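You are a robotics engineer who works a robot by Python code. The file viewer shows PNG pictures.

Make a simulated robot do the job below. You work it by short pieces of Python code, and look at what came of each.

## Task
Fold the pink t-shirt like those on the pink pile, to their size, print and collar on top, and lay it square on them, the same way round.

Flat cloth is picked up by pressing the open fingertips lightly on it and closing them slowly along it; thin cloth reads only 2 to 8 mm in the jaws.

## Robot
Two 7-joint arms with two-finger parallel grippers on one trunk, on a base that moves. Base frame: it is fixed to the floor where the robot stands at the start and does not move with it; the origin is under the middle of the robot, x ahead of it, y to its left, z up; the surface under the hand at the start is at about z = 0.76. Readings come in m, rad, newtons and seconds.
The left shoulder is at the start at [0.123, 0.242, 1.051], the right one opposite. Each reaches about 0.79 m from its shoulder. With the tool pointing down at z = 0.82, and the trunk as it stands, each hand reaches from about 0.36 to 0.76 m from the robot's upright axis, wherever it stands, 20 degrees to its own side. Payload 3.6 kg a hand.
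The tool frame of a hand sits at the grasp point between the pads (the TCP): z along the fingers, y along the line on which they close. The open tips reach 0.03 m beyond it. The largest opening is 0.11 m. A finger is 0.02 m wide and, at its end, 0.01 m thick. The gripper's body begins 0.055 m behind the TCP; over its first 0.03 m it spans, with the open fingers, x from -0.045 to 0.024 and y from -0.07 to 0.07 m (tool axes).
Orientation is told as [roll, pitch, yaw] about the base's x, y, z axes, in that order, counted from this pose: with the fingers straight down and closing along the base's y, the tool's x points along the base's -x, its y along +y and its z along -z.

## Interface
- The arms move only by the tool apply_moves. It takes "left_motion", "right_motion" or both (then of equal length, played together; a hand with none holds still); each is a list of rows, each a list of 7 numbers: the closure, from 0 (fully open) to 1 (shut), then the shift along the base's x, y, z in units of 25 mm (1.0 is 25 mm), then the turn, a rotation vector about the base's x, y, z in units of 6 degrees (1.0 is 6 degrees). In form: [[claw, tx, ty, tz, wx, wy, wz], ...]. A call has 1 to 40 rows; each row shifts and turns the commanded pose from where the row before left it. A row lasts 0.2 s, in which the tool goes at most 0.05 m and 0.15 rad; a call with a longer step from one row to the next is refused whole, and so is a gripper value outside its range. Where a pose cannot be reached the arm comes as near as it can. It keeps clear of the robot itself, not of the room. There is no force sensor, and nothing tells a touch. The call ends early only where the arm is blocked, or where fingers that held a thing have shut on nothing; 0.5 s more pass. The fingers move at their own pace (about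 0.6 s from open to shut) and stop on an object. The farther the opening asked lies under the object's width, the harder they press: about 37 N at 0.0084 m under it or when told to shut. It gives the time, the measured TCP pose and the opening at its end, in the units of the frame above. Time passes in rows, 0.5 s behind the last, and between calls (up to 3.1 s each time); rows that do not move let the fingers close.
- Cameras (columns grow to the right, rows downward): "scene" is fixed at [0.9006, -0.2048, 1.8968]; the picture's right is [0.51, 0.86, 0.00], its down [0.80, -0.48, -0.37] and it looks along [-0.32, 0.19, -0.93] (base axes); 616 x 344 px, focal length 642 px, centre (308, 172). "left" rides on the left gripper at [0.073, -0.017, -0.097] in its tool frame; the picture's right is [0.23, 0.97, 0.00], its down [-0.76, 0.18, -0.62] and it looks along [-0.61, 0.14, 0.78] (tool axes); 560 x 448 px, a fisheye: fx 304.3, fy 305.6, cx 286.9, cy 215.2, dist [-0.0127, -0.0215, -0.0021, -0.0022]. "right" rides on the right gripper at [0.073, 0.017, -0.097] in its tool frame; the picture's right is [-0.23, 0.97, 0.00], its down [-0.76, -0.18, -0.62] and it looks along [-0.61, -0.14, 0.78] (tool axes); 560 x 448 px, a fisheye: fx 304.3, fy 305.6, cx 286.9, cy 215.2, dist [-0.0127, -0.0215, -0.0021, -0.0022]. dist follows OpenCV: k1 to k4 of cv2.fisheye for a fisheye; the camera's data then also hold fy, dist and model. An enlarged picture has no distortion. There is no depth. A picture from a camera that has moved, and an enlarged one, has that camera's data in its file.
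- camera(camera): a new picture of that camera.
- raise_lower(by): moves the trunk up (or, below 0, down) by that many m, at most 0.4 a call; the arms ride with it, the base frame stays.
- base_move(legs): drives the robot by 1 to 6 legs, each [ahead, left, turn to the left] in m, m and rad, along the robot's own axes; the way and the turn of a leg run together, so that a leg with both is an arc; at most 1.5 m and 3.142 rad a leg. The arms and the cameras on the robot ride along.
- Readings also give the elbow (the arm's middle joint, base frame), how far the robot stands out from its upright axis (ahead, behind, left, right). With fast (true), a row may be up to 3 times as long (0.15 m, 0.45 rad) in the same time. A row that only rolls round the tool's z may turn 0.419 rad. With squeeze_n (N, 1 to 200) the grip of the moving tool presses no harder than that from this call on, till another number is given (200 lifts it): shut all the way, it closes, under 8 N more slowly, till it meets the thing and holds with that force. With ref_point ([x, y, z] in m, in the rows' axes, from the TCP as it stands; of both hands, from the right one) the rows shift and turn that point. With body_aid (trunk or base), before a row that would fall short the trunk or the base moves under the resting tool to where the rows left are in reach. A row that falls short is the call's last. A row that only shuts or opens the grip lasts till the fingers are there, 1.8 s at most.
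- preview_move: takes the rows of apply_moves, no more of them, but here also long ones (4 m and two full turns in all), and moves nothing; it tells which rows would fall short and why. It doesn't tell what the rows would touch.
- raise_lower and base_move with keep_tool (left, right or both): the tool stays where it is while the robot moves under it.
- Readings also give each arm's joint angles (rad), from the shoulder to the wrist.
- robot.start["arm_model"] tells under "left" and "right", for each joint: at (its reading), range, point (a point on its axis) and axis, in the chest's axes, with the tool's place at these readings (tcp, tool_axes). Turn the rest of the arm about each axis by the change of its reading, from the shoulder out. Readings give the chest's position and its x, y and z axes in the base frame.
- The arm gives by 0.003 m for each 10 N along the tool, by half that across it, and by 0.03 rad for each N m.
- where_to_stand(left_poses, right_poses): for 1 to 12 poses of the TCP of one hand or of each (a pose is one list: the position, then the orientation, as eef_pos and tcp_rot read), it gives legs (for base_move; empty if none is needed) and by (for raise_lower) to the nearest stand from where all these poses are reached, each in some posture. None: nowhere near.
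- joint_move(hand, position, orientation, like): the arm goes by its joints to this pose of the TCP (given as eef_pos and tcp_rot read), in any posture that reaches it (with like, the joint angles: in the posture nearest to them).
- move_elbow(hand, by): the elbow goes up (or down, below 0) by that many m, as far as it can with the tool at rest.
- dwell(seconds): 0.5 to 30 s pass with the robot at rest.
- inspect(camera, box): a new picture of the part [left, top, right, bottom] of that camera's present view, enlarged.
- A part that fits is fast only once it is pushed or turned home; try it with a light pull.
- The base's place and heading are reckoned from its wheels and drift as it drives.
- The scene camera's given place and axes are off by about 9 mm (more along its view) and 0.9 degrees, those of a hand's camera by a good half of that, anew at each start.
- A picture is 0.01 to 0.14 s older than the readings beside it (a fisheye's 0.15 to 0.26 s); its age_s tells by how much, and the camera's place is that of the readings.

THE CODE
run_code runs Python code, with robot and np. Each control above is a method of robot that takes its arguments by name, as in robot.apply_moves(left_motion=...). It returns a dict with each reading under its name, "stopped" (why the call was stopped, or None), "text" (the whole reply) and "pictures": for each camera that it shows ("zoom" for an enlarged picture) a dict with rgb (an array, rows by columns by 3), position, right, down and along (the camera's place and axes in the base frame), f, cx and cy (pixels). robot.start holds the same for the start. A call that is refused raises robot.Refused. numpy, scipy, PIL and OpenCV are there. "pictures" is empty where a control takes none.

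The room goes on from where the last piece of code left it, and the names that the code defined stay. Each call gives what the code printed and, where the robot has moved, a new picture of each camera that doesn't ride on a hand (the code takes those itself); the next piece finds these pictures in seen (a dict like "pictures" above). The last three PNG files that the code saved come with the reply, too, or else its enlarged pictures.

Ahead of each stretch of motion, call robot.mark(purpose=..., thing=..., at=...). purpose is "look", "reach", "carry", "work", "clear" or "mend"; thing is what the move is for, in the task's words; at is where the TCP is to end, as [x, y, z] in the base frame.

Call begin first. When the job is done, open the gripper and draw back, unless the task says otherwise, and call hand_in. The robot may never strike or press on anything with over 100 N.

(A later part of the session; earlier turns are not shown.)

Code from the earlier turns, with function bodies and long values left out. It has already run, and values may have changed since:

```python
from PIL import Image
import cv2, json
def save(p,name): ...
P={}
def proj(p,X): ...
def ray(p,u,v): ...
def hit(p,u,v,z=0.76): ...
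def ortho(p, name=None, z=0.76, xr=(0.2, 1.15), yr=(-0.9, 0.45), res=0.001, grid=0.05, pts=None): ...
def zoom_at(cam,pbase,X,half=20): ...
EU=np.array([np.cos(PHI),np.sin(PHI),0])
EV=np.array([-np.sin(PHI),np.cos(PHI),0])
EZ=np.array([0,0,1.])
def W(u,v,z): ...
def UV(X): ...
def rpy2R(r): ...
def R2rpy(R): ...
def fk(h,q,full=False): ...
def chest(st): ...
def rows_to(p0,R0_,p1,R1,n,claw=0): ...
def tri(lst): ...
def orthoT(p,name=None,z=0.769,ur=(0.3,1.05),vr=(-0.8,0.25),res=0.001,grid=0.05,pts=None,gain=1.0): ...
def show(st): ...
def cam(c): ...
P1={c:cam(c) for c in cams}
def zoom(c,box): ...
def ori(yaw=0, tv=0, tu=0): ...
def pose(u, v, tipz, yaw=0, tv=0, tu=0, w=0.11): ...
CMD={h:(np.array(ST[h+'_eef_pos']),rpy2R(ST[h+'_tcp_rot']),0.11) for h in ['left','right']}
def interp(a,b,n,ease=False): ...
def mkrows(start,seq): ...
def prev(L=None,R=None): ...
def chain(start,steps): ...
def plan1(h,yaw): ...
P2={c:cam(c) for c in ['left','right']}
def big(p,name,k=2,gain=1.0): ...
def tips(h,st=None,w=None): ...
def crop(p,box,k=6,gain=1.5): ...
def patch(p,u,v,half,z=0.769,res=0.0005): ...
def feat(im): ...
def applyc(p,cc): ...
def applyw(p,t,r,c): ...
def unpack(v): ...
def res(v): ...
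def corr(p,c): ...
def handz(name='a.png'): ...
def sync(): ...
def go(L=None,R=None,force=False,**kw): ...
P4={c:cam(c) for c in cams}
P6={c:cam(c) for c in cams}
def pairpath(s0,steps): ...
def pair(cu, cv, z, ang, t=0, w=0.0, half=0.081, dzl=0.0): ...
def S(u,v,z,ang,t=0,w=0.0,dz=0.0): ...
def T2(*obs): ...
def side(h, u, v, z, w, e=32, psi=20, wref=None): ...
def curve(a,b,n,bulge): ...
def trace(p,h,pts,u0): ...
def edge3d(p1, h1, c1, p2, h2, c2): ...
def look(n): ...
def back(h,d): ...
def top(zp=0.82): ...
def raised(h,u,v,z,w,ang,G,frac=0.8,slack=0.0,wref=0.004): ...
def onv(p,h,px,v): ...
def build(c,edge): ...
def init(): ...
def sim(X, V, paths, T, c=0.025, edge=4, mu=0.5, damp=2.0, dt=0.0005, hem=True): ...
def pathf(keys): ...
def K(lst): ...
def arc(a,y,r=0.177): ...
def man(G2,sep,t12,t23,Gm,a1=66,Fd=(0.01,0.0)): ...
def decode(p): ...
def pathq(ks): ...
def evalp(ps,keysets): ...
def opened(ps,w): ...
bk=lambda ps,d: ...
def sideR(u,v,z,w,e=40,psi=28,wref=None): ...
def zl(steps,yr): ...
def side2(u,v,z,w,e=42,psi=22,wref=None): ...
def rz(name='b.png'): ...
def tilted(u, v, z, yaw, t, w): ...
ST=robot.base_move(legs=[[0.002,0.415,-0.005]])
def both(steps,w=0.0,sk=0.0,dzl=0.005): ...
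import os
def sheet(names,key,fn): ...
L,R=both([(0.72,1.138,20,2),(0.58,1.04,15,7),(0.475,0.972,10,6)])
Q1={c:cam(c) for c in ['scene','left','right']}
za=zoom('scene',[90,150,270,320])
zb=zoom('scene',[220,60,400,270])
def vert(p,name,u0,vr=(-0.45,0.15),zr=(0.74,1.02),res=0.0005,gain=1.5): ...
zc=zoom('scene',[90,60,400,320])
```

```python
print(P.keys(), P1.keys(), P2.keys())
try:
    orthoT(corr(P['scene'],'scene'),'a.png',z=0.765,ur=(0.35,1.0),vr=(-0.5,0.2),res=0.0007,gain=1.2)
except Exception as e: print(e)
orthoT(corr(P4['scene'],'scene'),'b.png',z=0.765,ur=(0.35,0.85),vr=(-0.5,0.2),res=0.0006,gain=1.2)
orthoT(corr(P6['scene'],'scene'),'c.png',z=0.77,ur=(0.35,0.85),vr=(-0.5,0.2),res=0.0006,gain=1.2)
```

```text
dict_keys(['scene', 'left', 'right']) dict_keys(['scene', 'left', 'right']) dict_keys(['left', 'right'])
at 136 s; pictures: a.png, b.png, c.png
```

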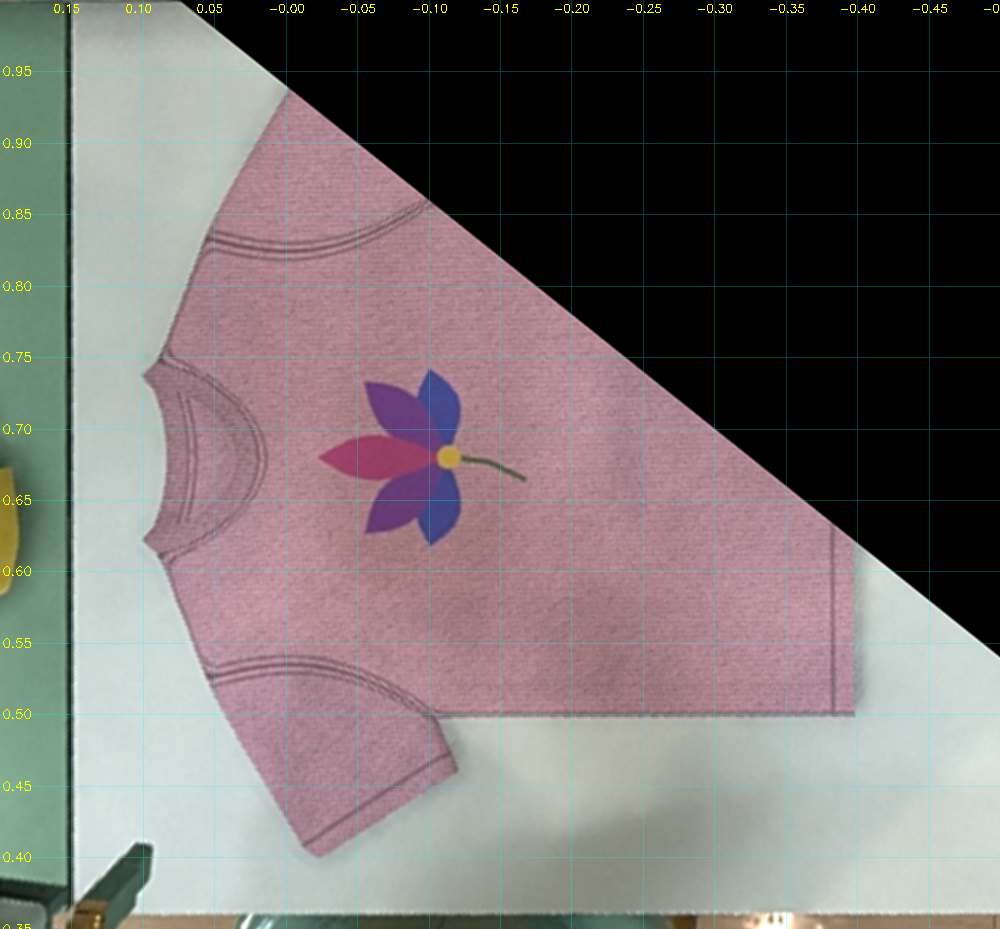

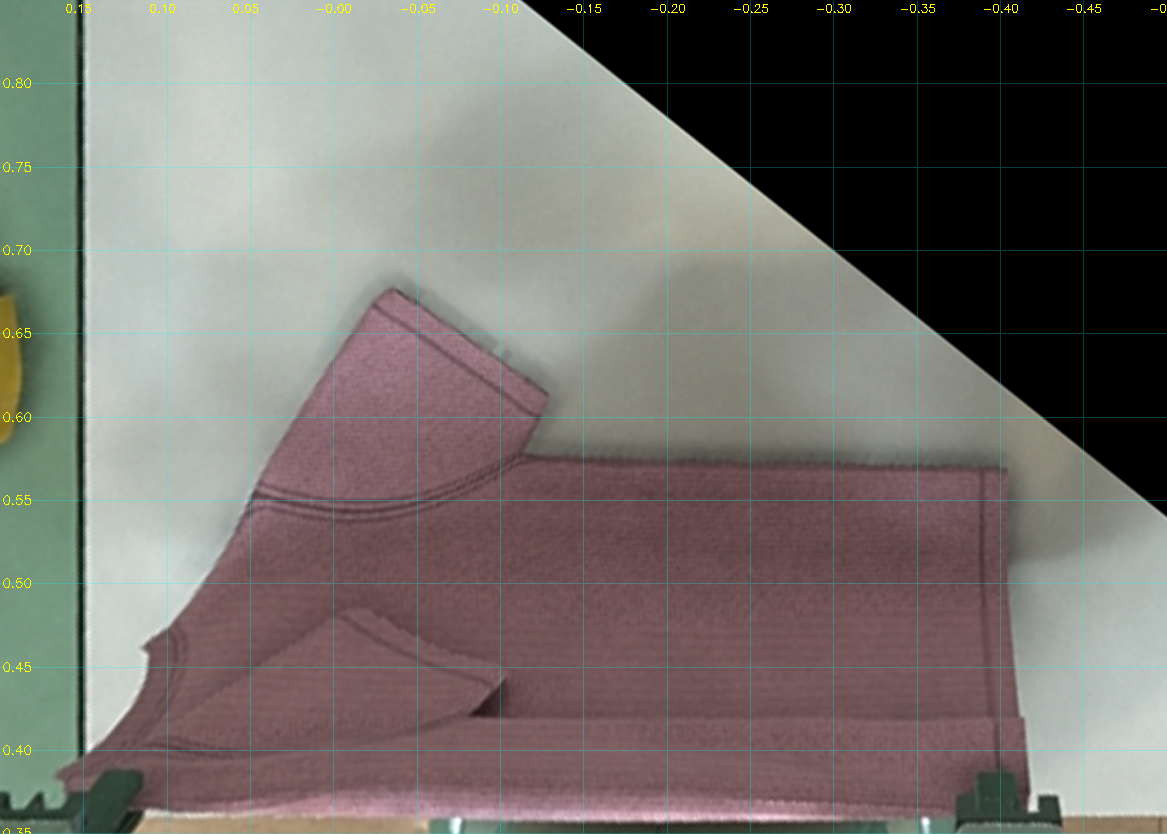

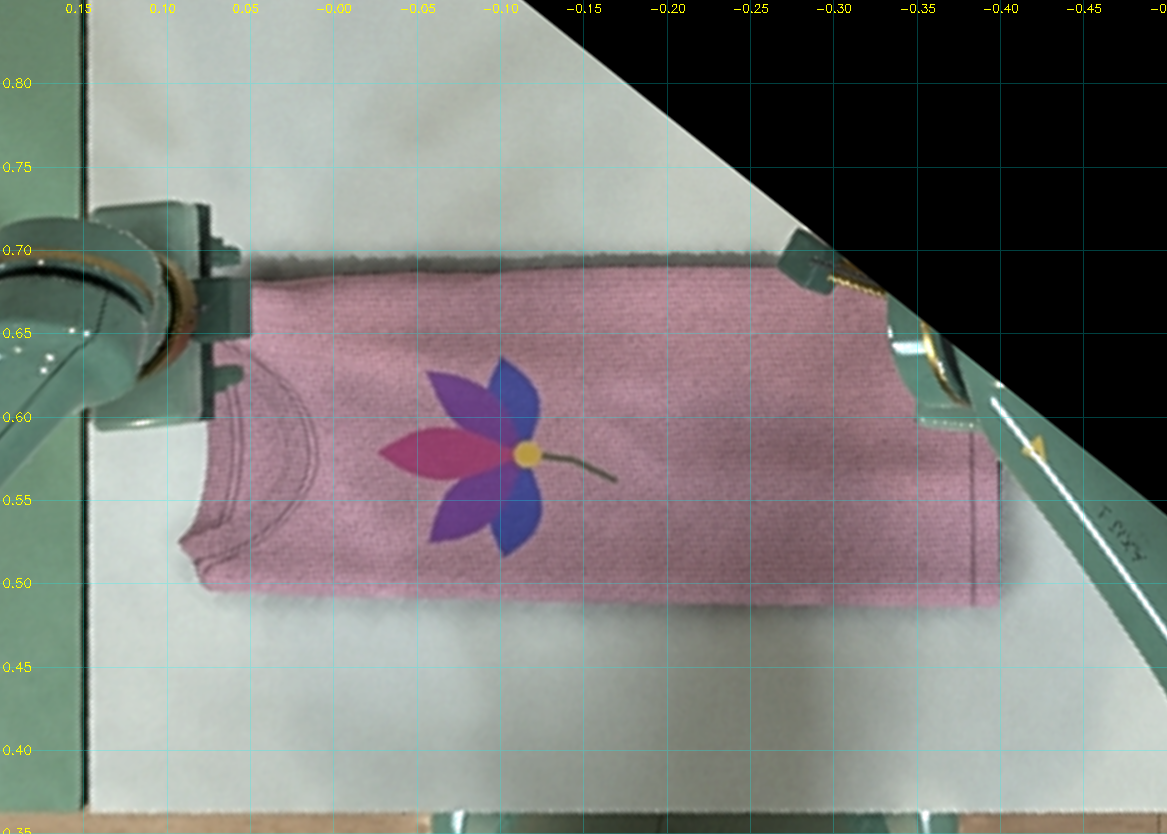

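```python
VL,VR=0.040,-0.362
L,R=both([(0.51,0.955,3,2),(0.60,0.885,-10,5),(0.70,0.808,-20,5),(0.735,0.781,-22,3)])
try:
    r=prev(L,R)
except Exception as e: print(e)
for d in [P1,P2]:
    for h in ['left','right']:
        print(h,UV(d[h]['position']))
```

```text
left hand would fall short: row 13, 14, 15 (row 13: the arm is stretched; short by 0.006 m and 0.0 rad; the last pose is in reach with the trunk moved by -0.1 m; with body_aid the robot looks for a place from which the rows are in reach)
right hand would fall short: row 14, 15 (row 14: the arm is stretched; short by 0.014 m and 0.017 rad; the last pose is in reach with the trunk moved by -0.1 m; with body_aid the robot looks for a place from which the rows are in reach)
left [ 0.4982 -0.0516  1.1814]
right [ 0.4356 -0.4024  1.0997]
left [0.7563 0.1312 0.9286]
right [ 0.7904 -0.3002  0.9286]
at 136 s; pictures: scene
```

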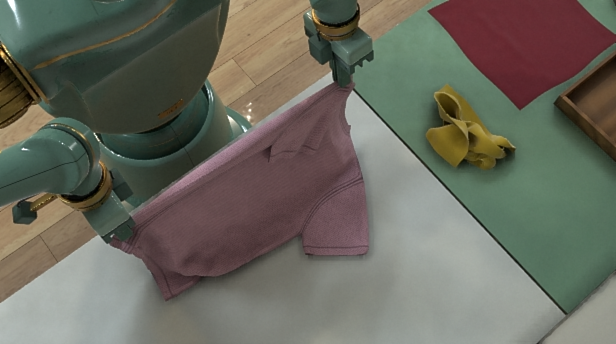

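```python
L,R=both([(0.51,0.955,4,2),(0.60,0.885,-4,5),(0.695,0.812,-9,5),(0.728,0.782,-10,3)])
robot.mark(purpose='work',thing='pink t-shirt',at=[float(x) for x in L[-1][0]])
go(L,R);show(ST)
Q2={c:cam(c) for c in ['scene','left','right']}
Image.fromarray(np.hstack([Q2['left']['rgb'],np.clip(Q2['right']['rgb']*1.3,0,255).astype(np.uint8)])).save('a.png')
orthoT(corr(Q2['scene'],'scene'),'b.png',z=0.77,ur=(0.35,0.85),vr=(-0.5,0.2),res=0.0006,gain=1.2)
```

```text
left tip [0.7307 0.0415 0.7875] err [-0.0004  0.0014  0.0006] rerr [ 0.1 -0.2 -0.3] w 0.0036 q [1.836, 0.232, -1.682, 0.668, 2.37, -1.993, -0.49]
right tip [ 0.7274 -0.3614  0.7829] err [-0.0007  0.0004  0.001 ] rerr [ 0.3 -0.2 -0. ] w 0.0048 q [1.955, 0.278, -2.044, 0.763, -1.663, 1.789, 1.424]
chest [ 0.1683 -0.1536  1.0511] t 139.6
left uvz [0.7358 0.0414 0.8171] rot [ -9.8   0.1 -82.7] w 0.0036 q [1.836, 0.232, -1.682, 0.668, 2.37, -1.993, -0.49]
right uvz [ 0.7325 -0.3616  0.8125] rot [ 9.8 -0.3 97.6] w 0.0048 q [1.955, 0.278, -2.044, 0.763, -1.663, 1.789, 1.424]
base uv [ 0.0633 -0.1587] 7.849521793292279 chest [0.1871, -0.13, 1.0511] stopped None t 139.6
at 140 s; pictures: scene, a.png, b.png
```

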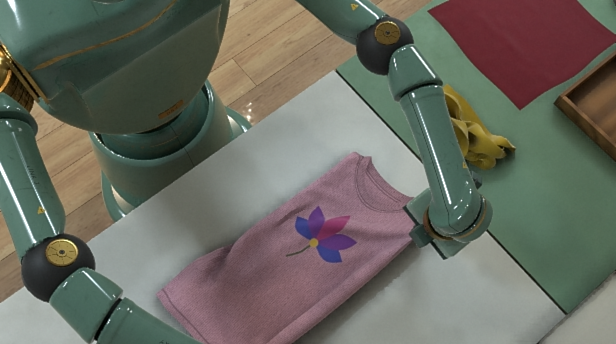

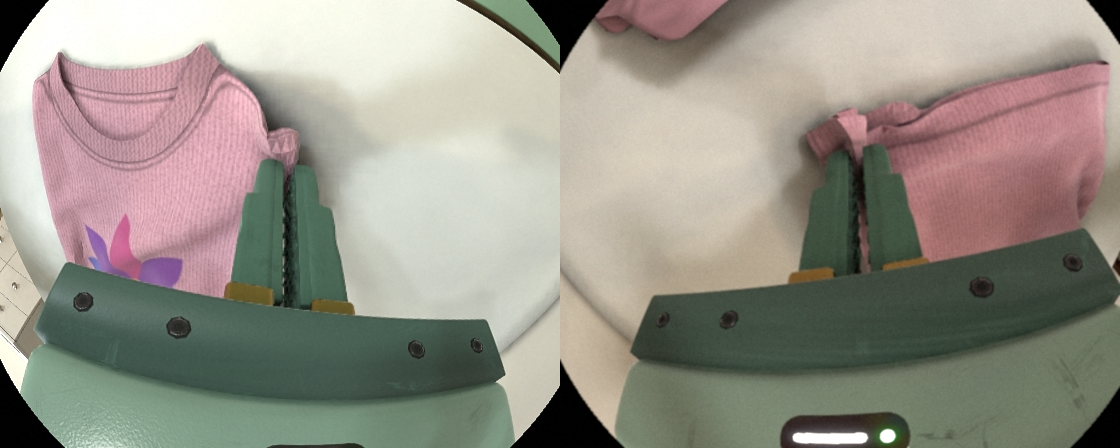

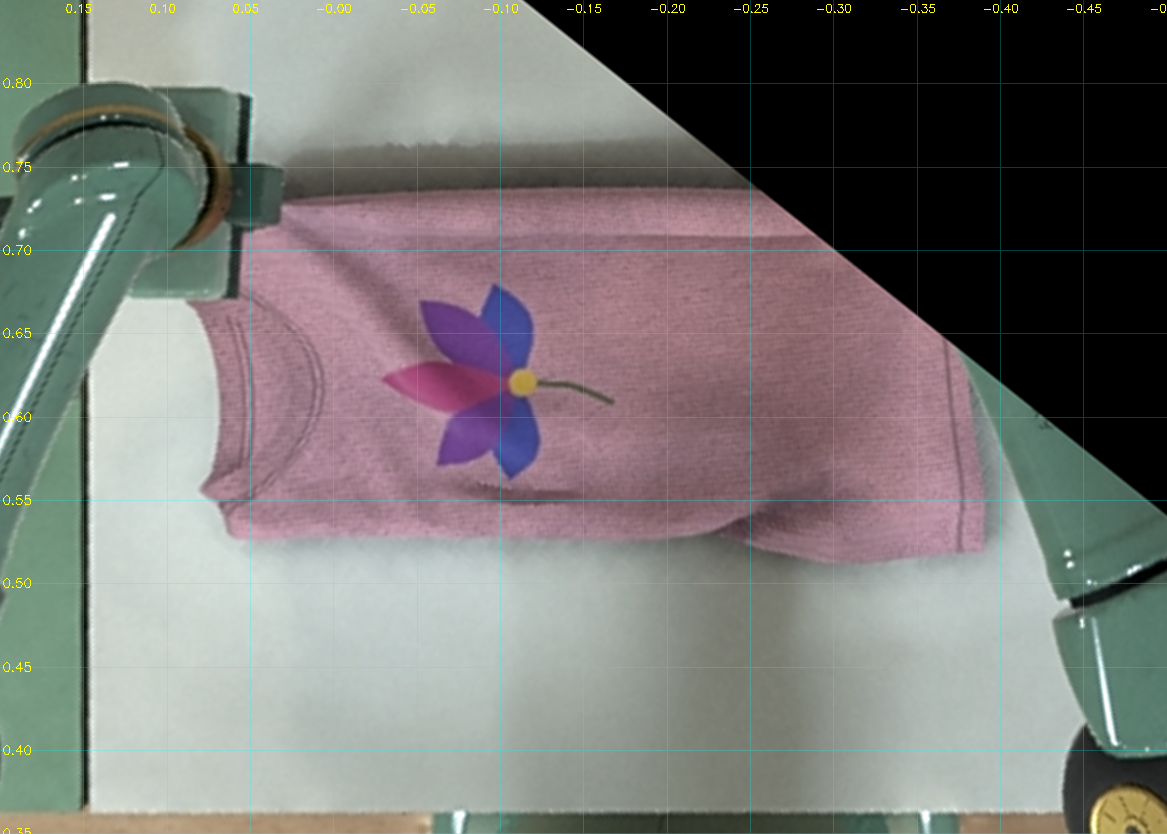

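```python
def bw(steps):
    L=chain(CMD['left'],[(pose(u+0.003,vl,z+0.005,-90,tv,w=w),n) for u,vl,vr,z,tv,w,n in steps])
    R=chain(CMD['right'],[(pose(u,vr,z,-270,tv,w=w),n) for u,vl,vr,z,tv,w,n in steps])
    return L,R
L,R=bw([(0.728,0.04,-0.362,0.782,-10,0.03,2),(0.733,0.04,-0.362,0.812,-8,0.046,3),(0.70,0.04,-0.362,0.835,0,0.046,3)])
robot.mark(purpose='reach',thing='pink t-shirt',at=[float(x) for x in L[-1][0]])
go(L,R);show(ST)
Q3={c:cam(c) for c in ['scene','left','right']}
orthoT(corr(Q3['left'],'left'),'a.png',z=0.768,ur=(0.5,0.82),vr=(-0.15,0.15),res=0.0004,gain=1.0)
orthoT(corr(Q3['right'],'right'),'c.png',z=0.768,ur=(0.5,0.82),vr=(-0.48,-0.18),res=0.0004,gain=1.4)
orthoT(corr(Q3['scene'],'scene'),'b.png',z=0.77,ur=(0.35,0.85),vr=(-0.5,0.2),res=0.0006,gain=1.2)
```

```text
left tip [0.7033 0.0417 0.8398] err [ 0.0004  0.0016 -0.0002] rerr [ 0.1  0.2 -0.1] w 0.0456 q [1.977, 0.497, -1.714, 1.253, 2.269, -1.838, -0.253]
right tip [ 0.7001 -0.3611  0.8352] err [0.0001 0.0008 0.0002] rerr [ 0.1  0.  -0. ] w 0.0457 q [2.129, 0.522, -1.991, 1.306, -1.756, 1.623, 1.796]
chest [ 0.1683 -0.1536  1.0517] t 142.3
left uvz [0.7034 0.0416 0.8698] rot [ -0.2   0.2 -82.5] w 0.0456 q [1.977, 0.497, -1.714, 1.253, 2.269, -1.838, -0.253]
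right uvz [ 0.7001 -0.3612  0.8652] rot [ 0.  -0.1 97.6] w 0.0457 q [2.129, 0.522, -1.991, 1.306, -1.756, 1.623, 1.796]
base uv [ 0.0632 -0.1586] 7.849521793292279 chest [0.1871, -0.13, 1.0517] stopped None t 142.3
at 142 s; pictures: scene, a.png, c.png, b.png
```

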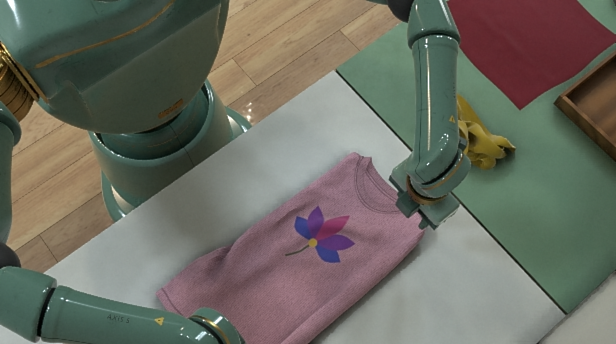

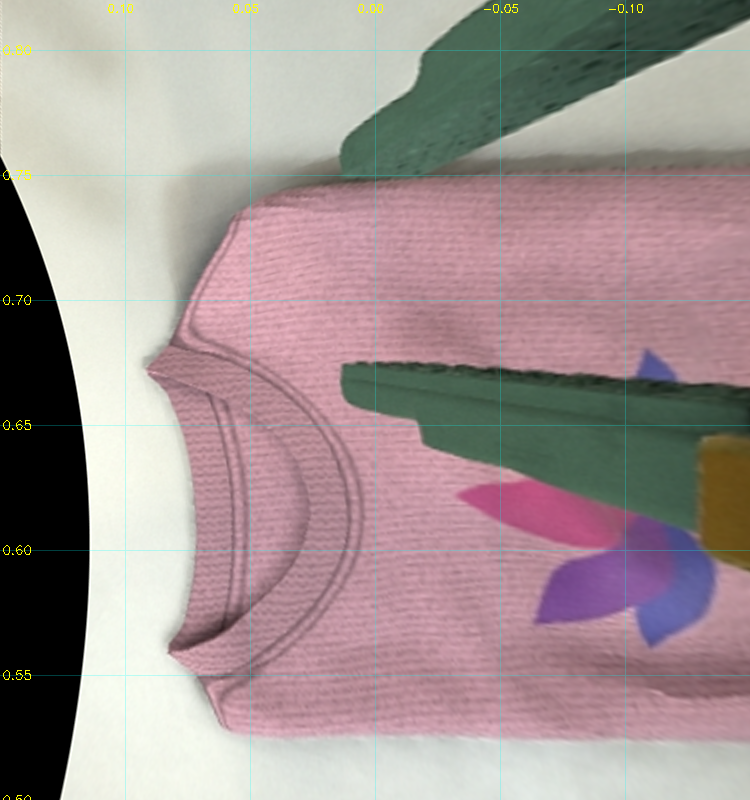

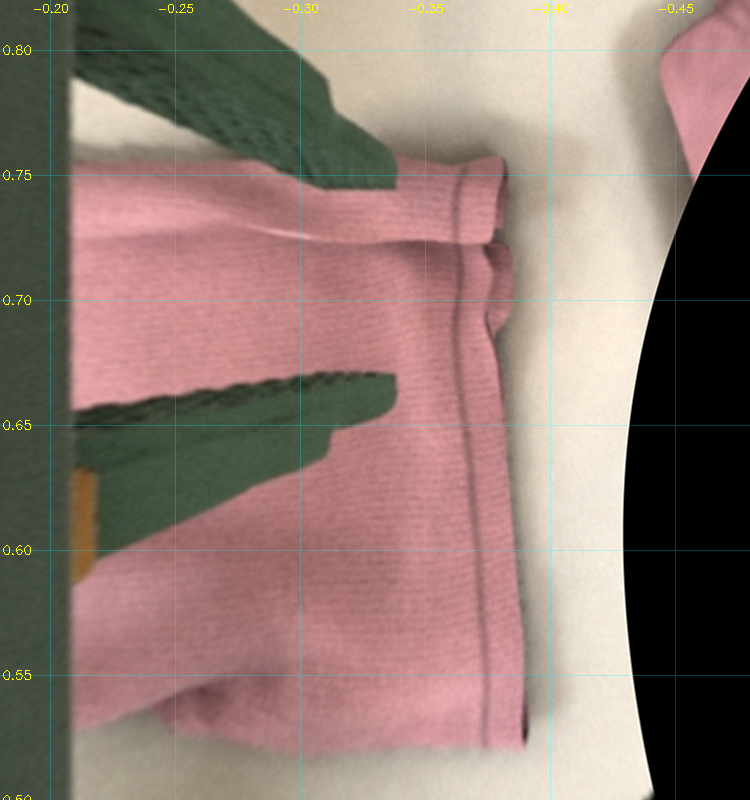

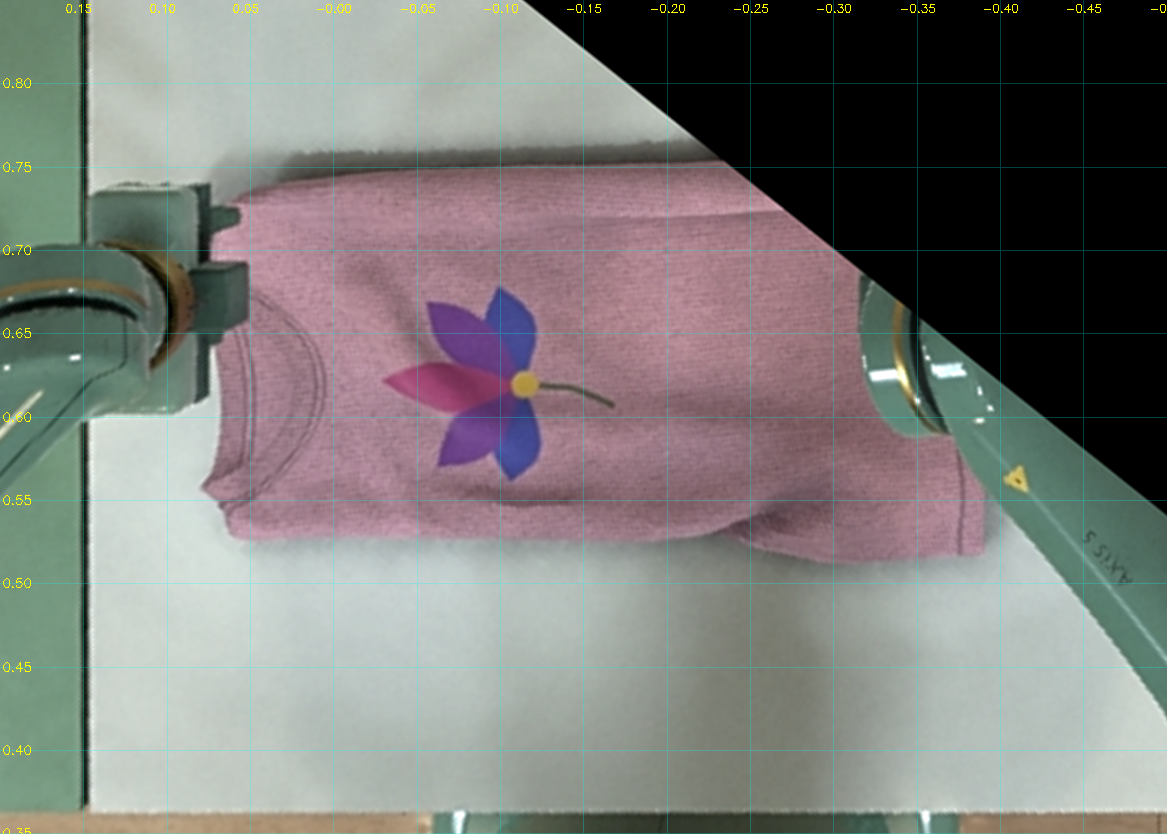

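```python
big(Q3['right'],'r.png',gain=1.4)
za=zoom('right',[190,60,370,200]);big(za,'a.png',k=2,gain=1.6)
zb=zoom('left',[230,50,400,190]);big(zb,'b.png',k=2,gain=1.1)
```

```text
at 142 s; pictures: r.png, a.png, b.png
```

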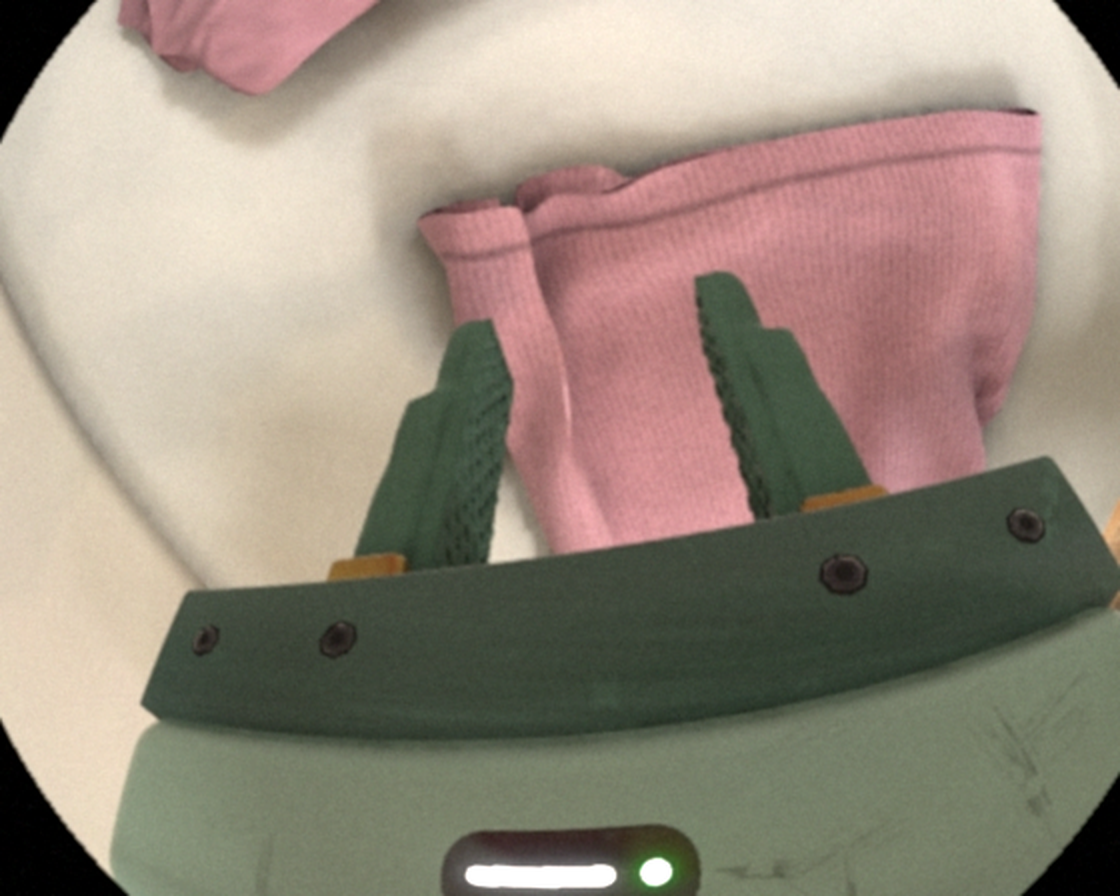

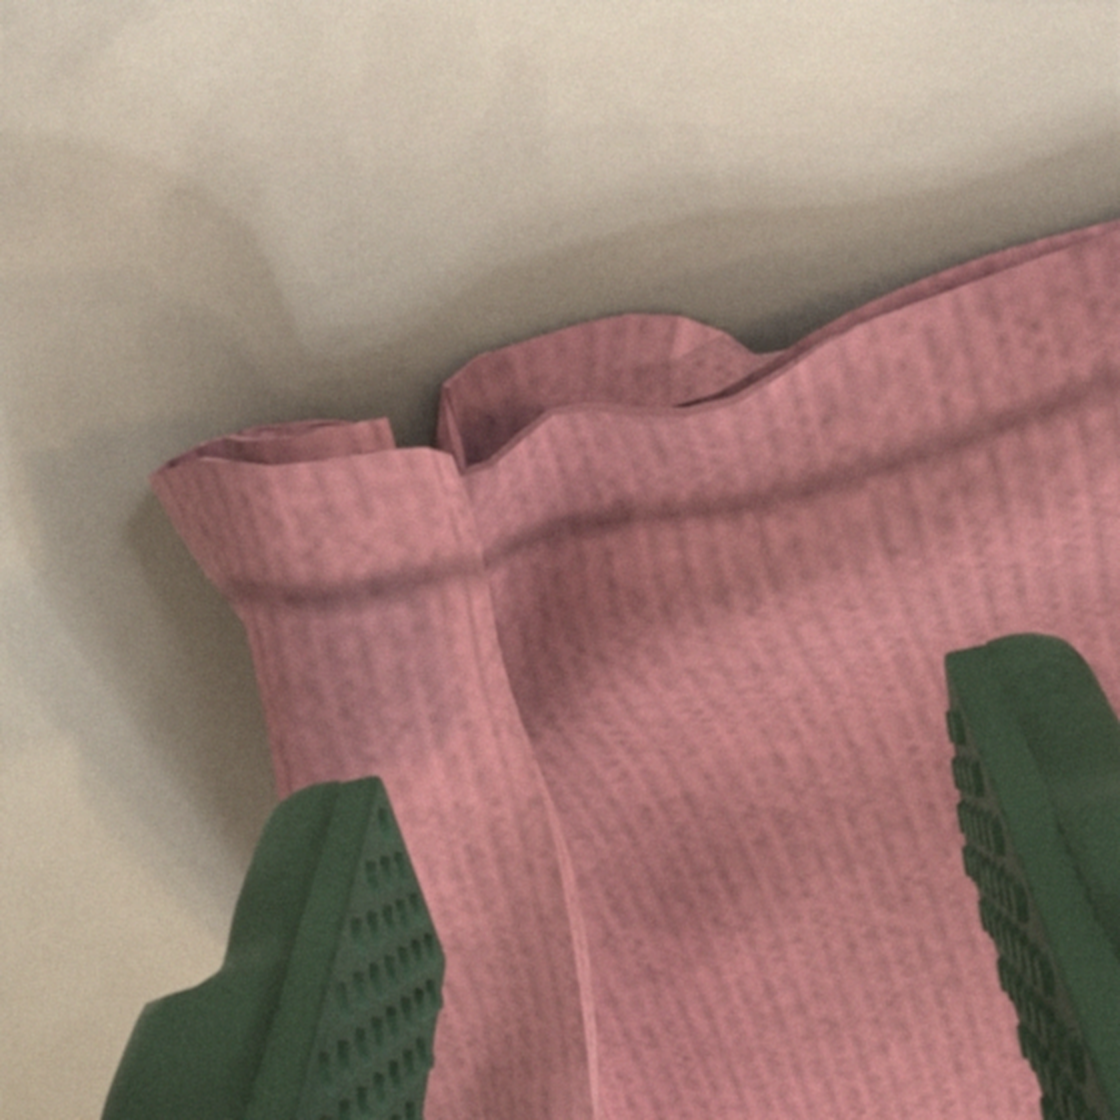

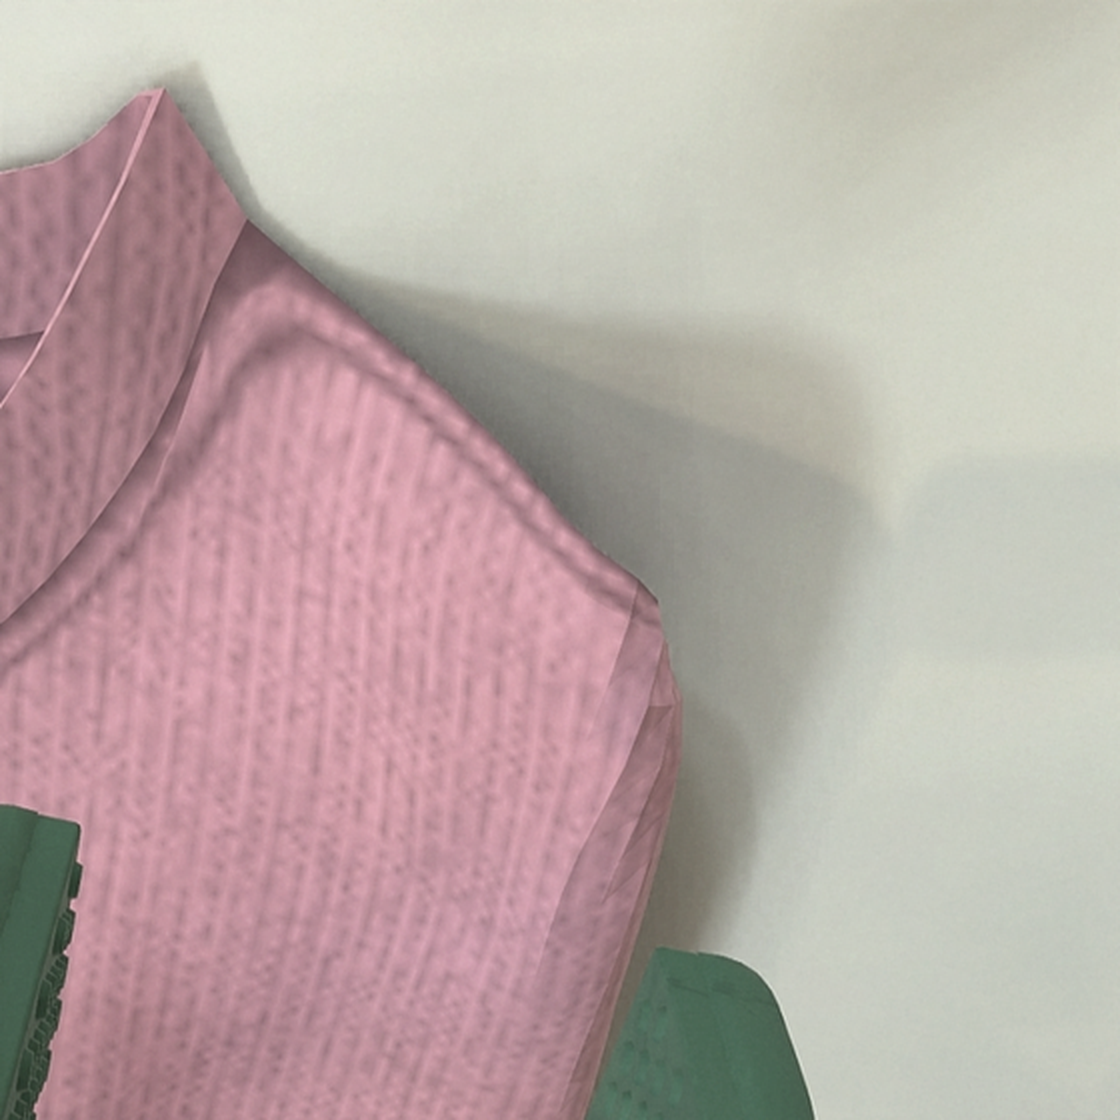

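```python
L=interp(CMD['left'],pose(0.697,0.057,0.785,-90,0,w=0.042),3)+interp(pose(0.697,0.057,0.785,-90,0,w=0.042),pose(0.697,0.057,0.7645,-90,0,w=0.042),3)
R=interp(CMD['right'],pose(0.690,-0.360,0.782,-270,0,w=0.042),3)+interp(pose(0.690,-0.360,0.782,-270,0,w=0.042),pose(0.690,-0.360,0.7605,-270,0,w=0.042),3)
robot.mark(purpose='reach',thing='pink t-shirt',at=[float(x) for x in L[-1][0]])
go(L,R)
Q4=look(0)
```

```text
left tip [0.6969 0.0588 0.766 ] err [-0.0001  0.0018  0.0015] rerr [-0.1 -0.1 -0.1] w 0.0415 q [1.829, 0.546, -1.703, 1.285, 2.098, -1.693, -0.326]
right tip [ 0.6892 -0.3601  0.7619] err [-0.0008 -0.      0.0014] rerr [-0.1 -0.   0.1] w 0.0417 q [1.99, 0.534, -1.991, 1.344, -1.81, 1.482, 1.904]
chest [ 0.1678 -0.1537  1.0517] t 144.3
at 144 s; pictures: scene, a.png, b.png
```

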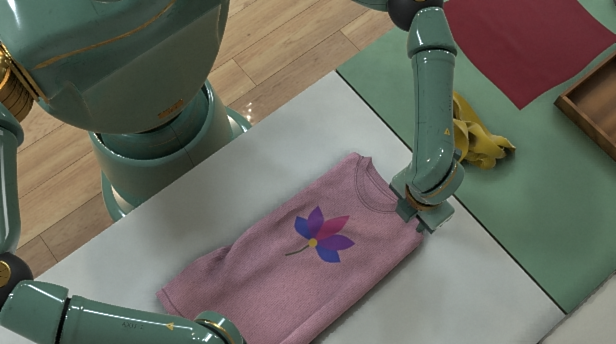

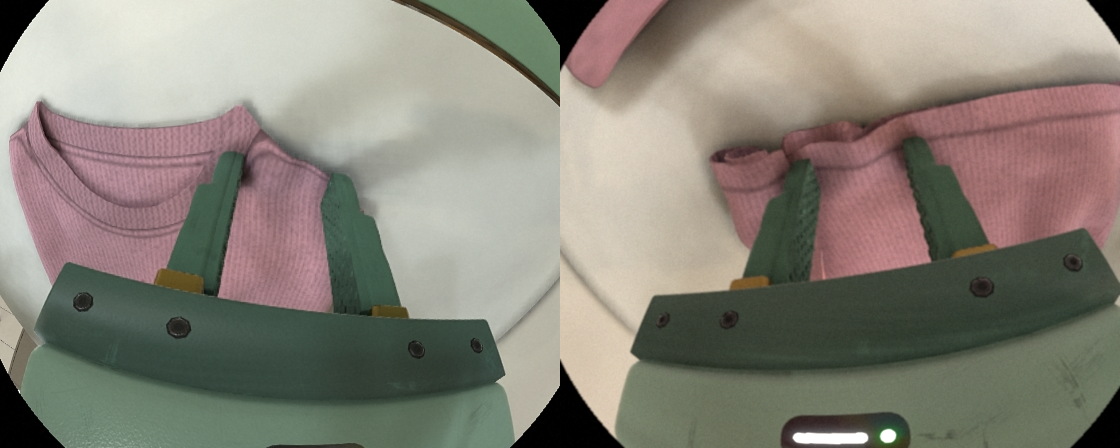

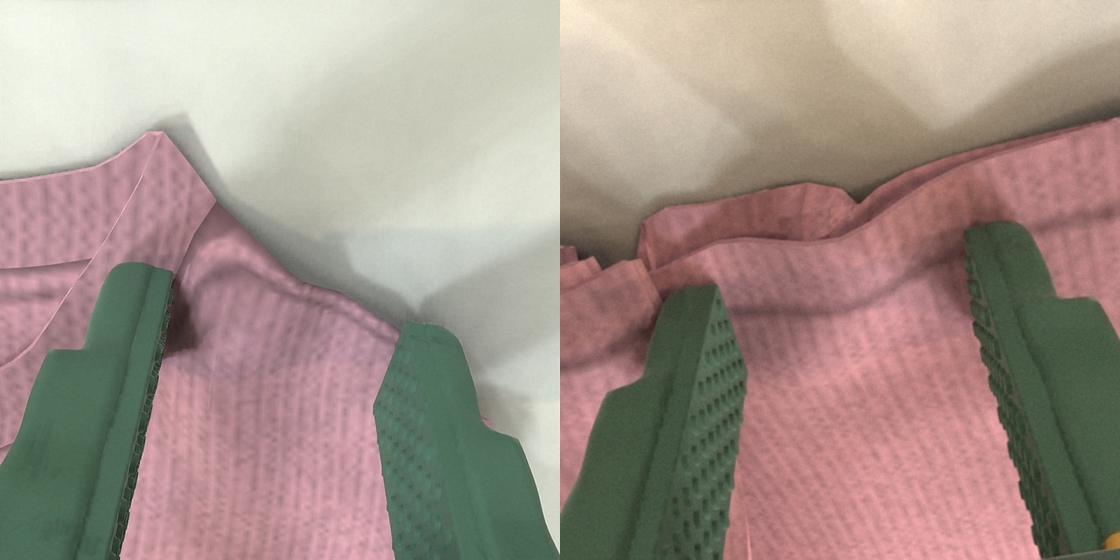

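```python
a=pose(0.697,0.057,0.7633,-90,0,w=0.037);b=pose(0.697,0.057,0.7633,-90,0,w=0.0)
L=[a]+interp(a,b,7)+[b]
a=pose(0.690,-0.360,0.7593,-270,0,w=0.037);b=pose(0.690,-0.360,0.7593,-270,0,w=0.0)
R=[a]+interp(a,b,7)+[b]
go(L,R)
Q5=look(0)
```

```text
left tip [0.6967 0.0588 0.7656] err [-0.0005  0.0019  0.0023] rerr [-0.1 -0.3  0. ] w 0.0037 q [1.829, 0.548, -1.703, 1.288, 2.091, -1.691, -0.323]
right tip [ 0.6895 -0.3602  0.7614] err [-0.0005 -0.0003  0.0021] rerr [ 0.2  0.  -0. ] w 0.0034 q [1.986, 0.536, -1.99, 1.342, -1.806, 1.478, 1.902]
chest [ 0.1676 -0.1537  1.0517] t 147.5
at 148 s; pictures: scene, a.png, b.png
```

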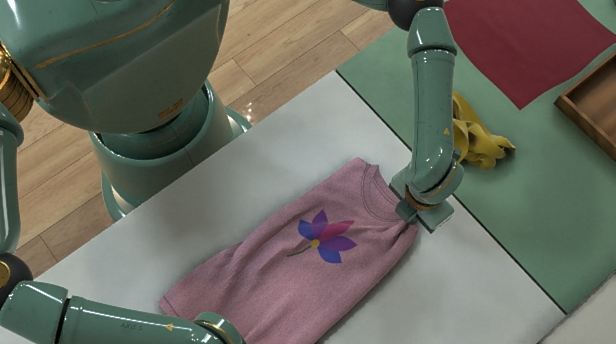

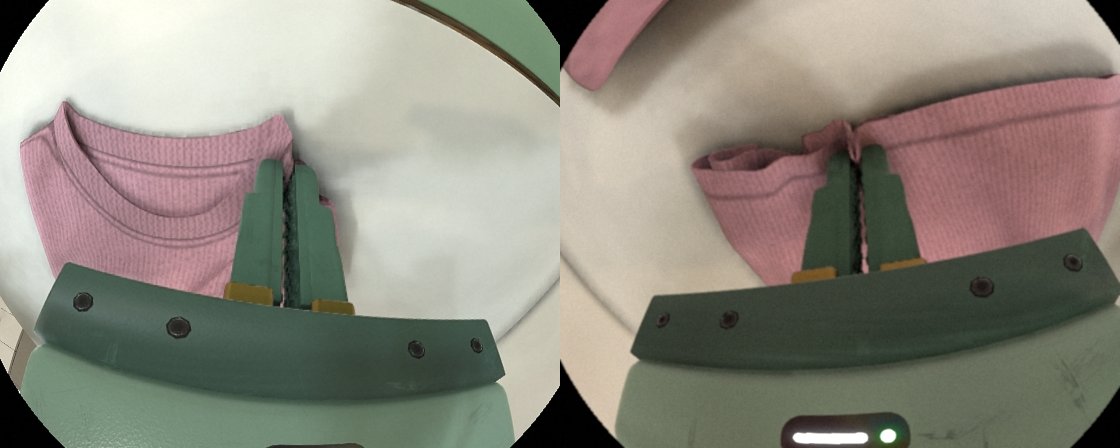

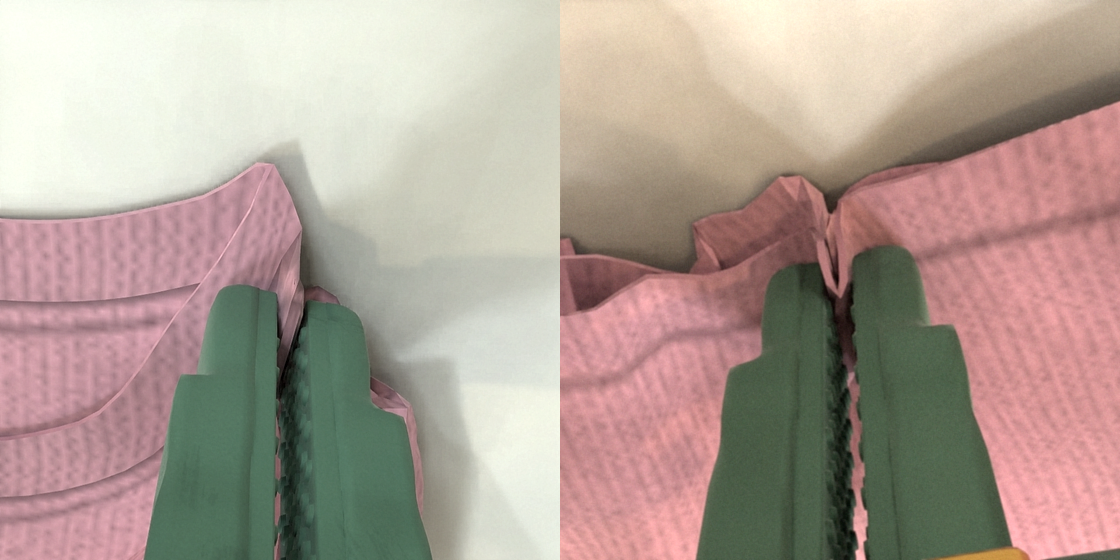

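```python
L=chain(CMD['left'],[(pose(0.70,0.062,0.82,-90,2,w=0),3),(pose(0.712,0.066,0.95,-90,10,w=0),5),(pose(0.738,0.066,1.14,-90,20,w=0),7)])
R=chain(CMD['right'],[(pose(0.695,-0.370,0.815,-270,2,w=0),3),(pose(0.709,-0.376,0.945,-270,10,w=0),5),(pose(0.735,-0.376,1.135,-270,20,w=0),7)])
robot.mark(purpose='work',thing='pink t-shirt',at=[float(x) for x in L[-1][0]])
go(L,R)
Q6={c:cam(c) for c in ['scene','left','right']}
big(Q6['left'],'l.png'); big(Q6['right'],'r.png',gain=1.4);big(Q6['scene'],'s.png',gain=1.2)
```

```text
left tip [0.7384 0.0672 1.1395] err [ 0.0003  0.0011 -0.0005] rerr [ 0.2 -0.   0.1] w 0.0036 q [2.44, 0.391, -1.58, 0.911, 2.452, -2.187, -0.279]
right tip [ 0.7353 -0.3757  1.1348] err [ 0.0004  0.0004 -0.0002] rerr [-0.3  0.   0.2] w 0.0034 q [2.611, 0.407, -1.969, 0.979, -1.778, 1.934, 1.449]
chest [ 0.169  -0.1536  1.0504] t 151.1
at 152 s; pictures: scene, l.png, r.png, s.png
```

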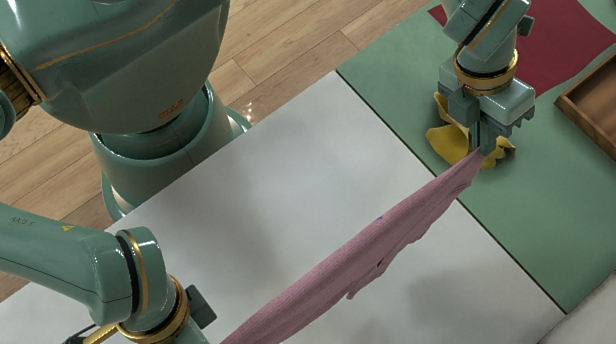

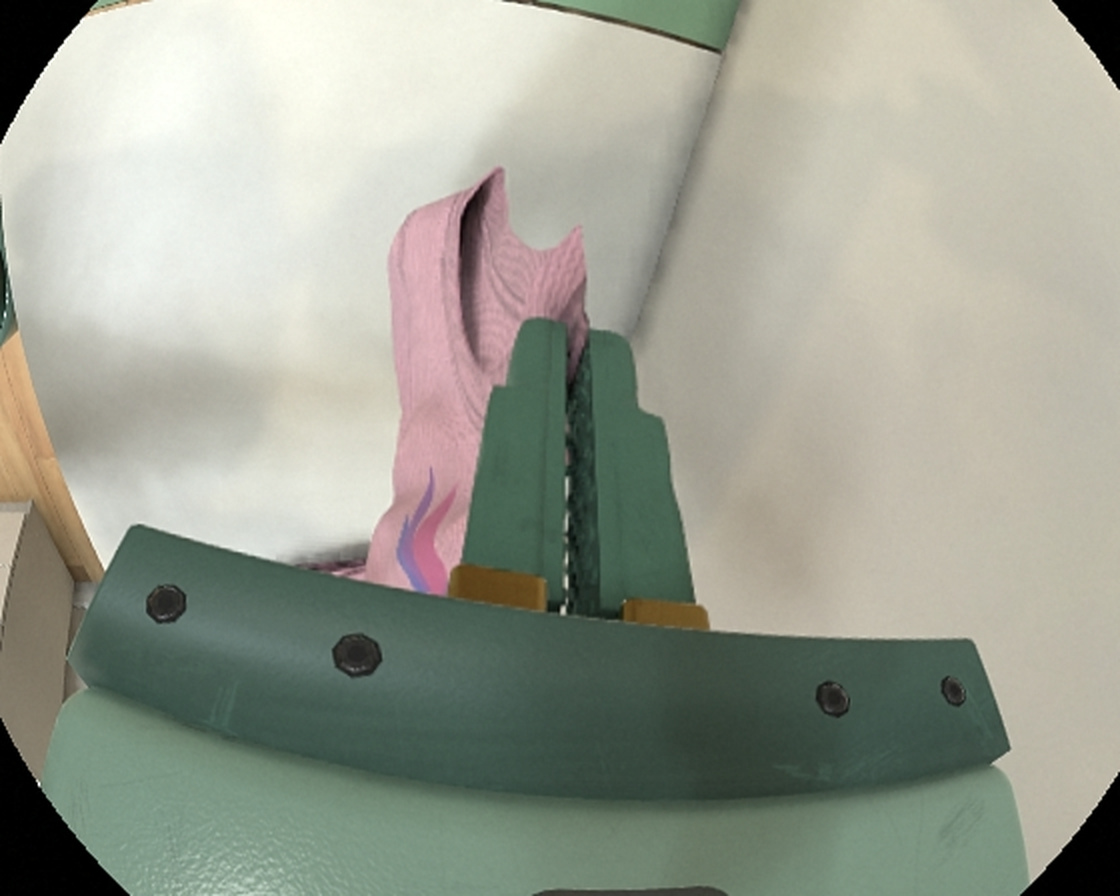

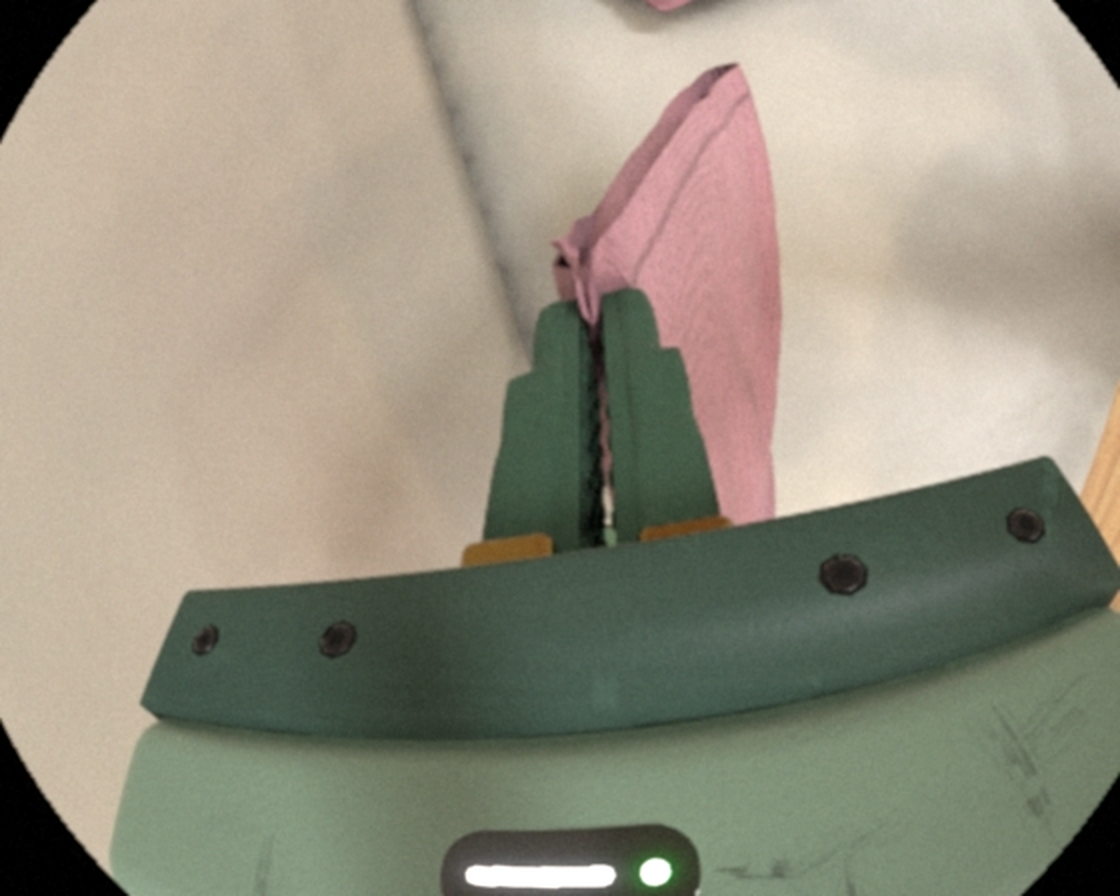

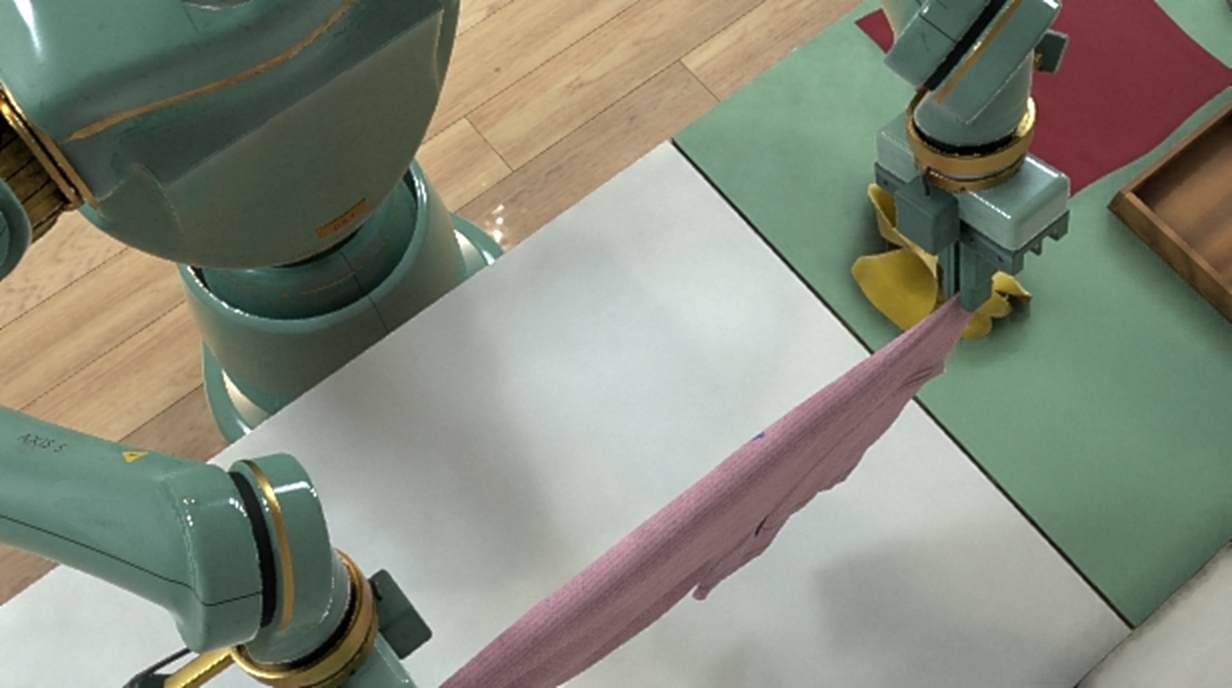

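```python
VL,VR=0.068,-0.378
L,R=both([(0.712,1.118,20,2),(0.58,1.023,15,7),(0.47,0.957,10,6)])
robot.mark(purpose='work',thing='pink t-shirt',at=[float(x) for x in L[-1][0]])
go(L,R)
Q7={c:cam(c) for c in ['scene','left','right']}
big(Q7['scene'],'s.png')
Image.fromarray(np.hstack([Q7['left']['rgb'],np.clip(Q7['right']['rgb']*1.3,0,255).astype(np.uint8)])).save('a.png')
orthoT(corr(Q7['scene'],'scene'),'b.png',z=0.765,ur=(0.35,0.85),vr=(-0.5,0.2),res=0.0006,gain=1.2)
```

```text
left tip [0.4724 0.0701 0.9622] err [-0.0007  0.0019  0.0002] rerr [ 0.3 -0.2  0.2] w 0.0036 q [2.508, 1.025, -1.733, 2.367, 2.515, -1.909, 0.361]
right tip [ 0.4698 -0.3775  0.9574] err [-0.0002  0.0004  0.0004] rerr [ 0.  -0.   0.1] w 0.0034 q [2.648, 1.033, -1.897, 2.389, -1.782, 1.805, 2.304]
chest [ 0.1681 -0.1537  1.0515] t 155.7
at 158 s; pictures: scene, s.png, a.png, b.png
```

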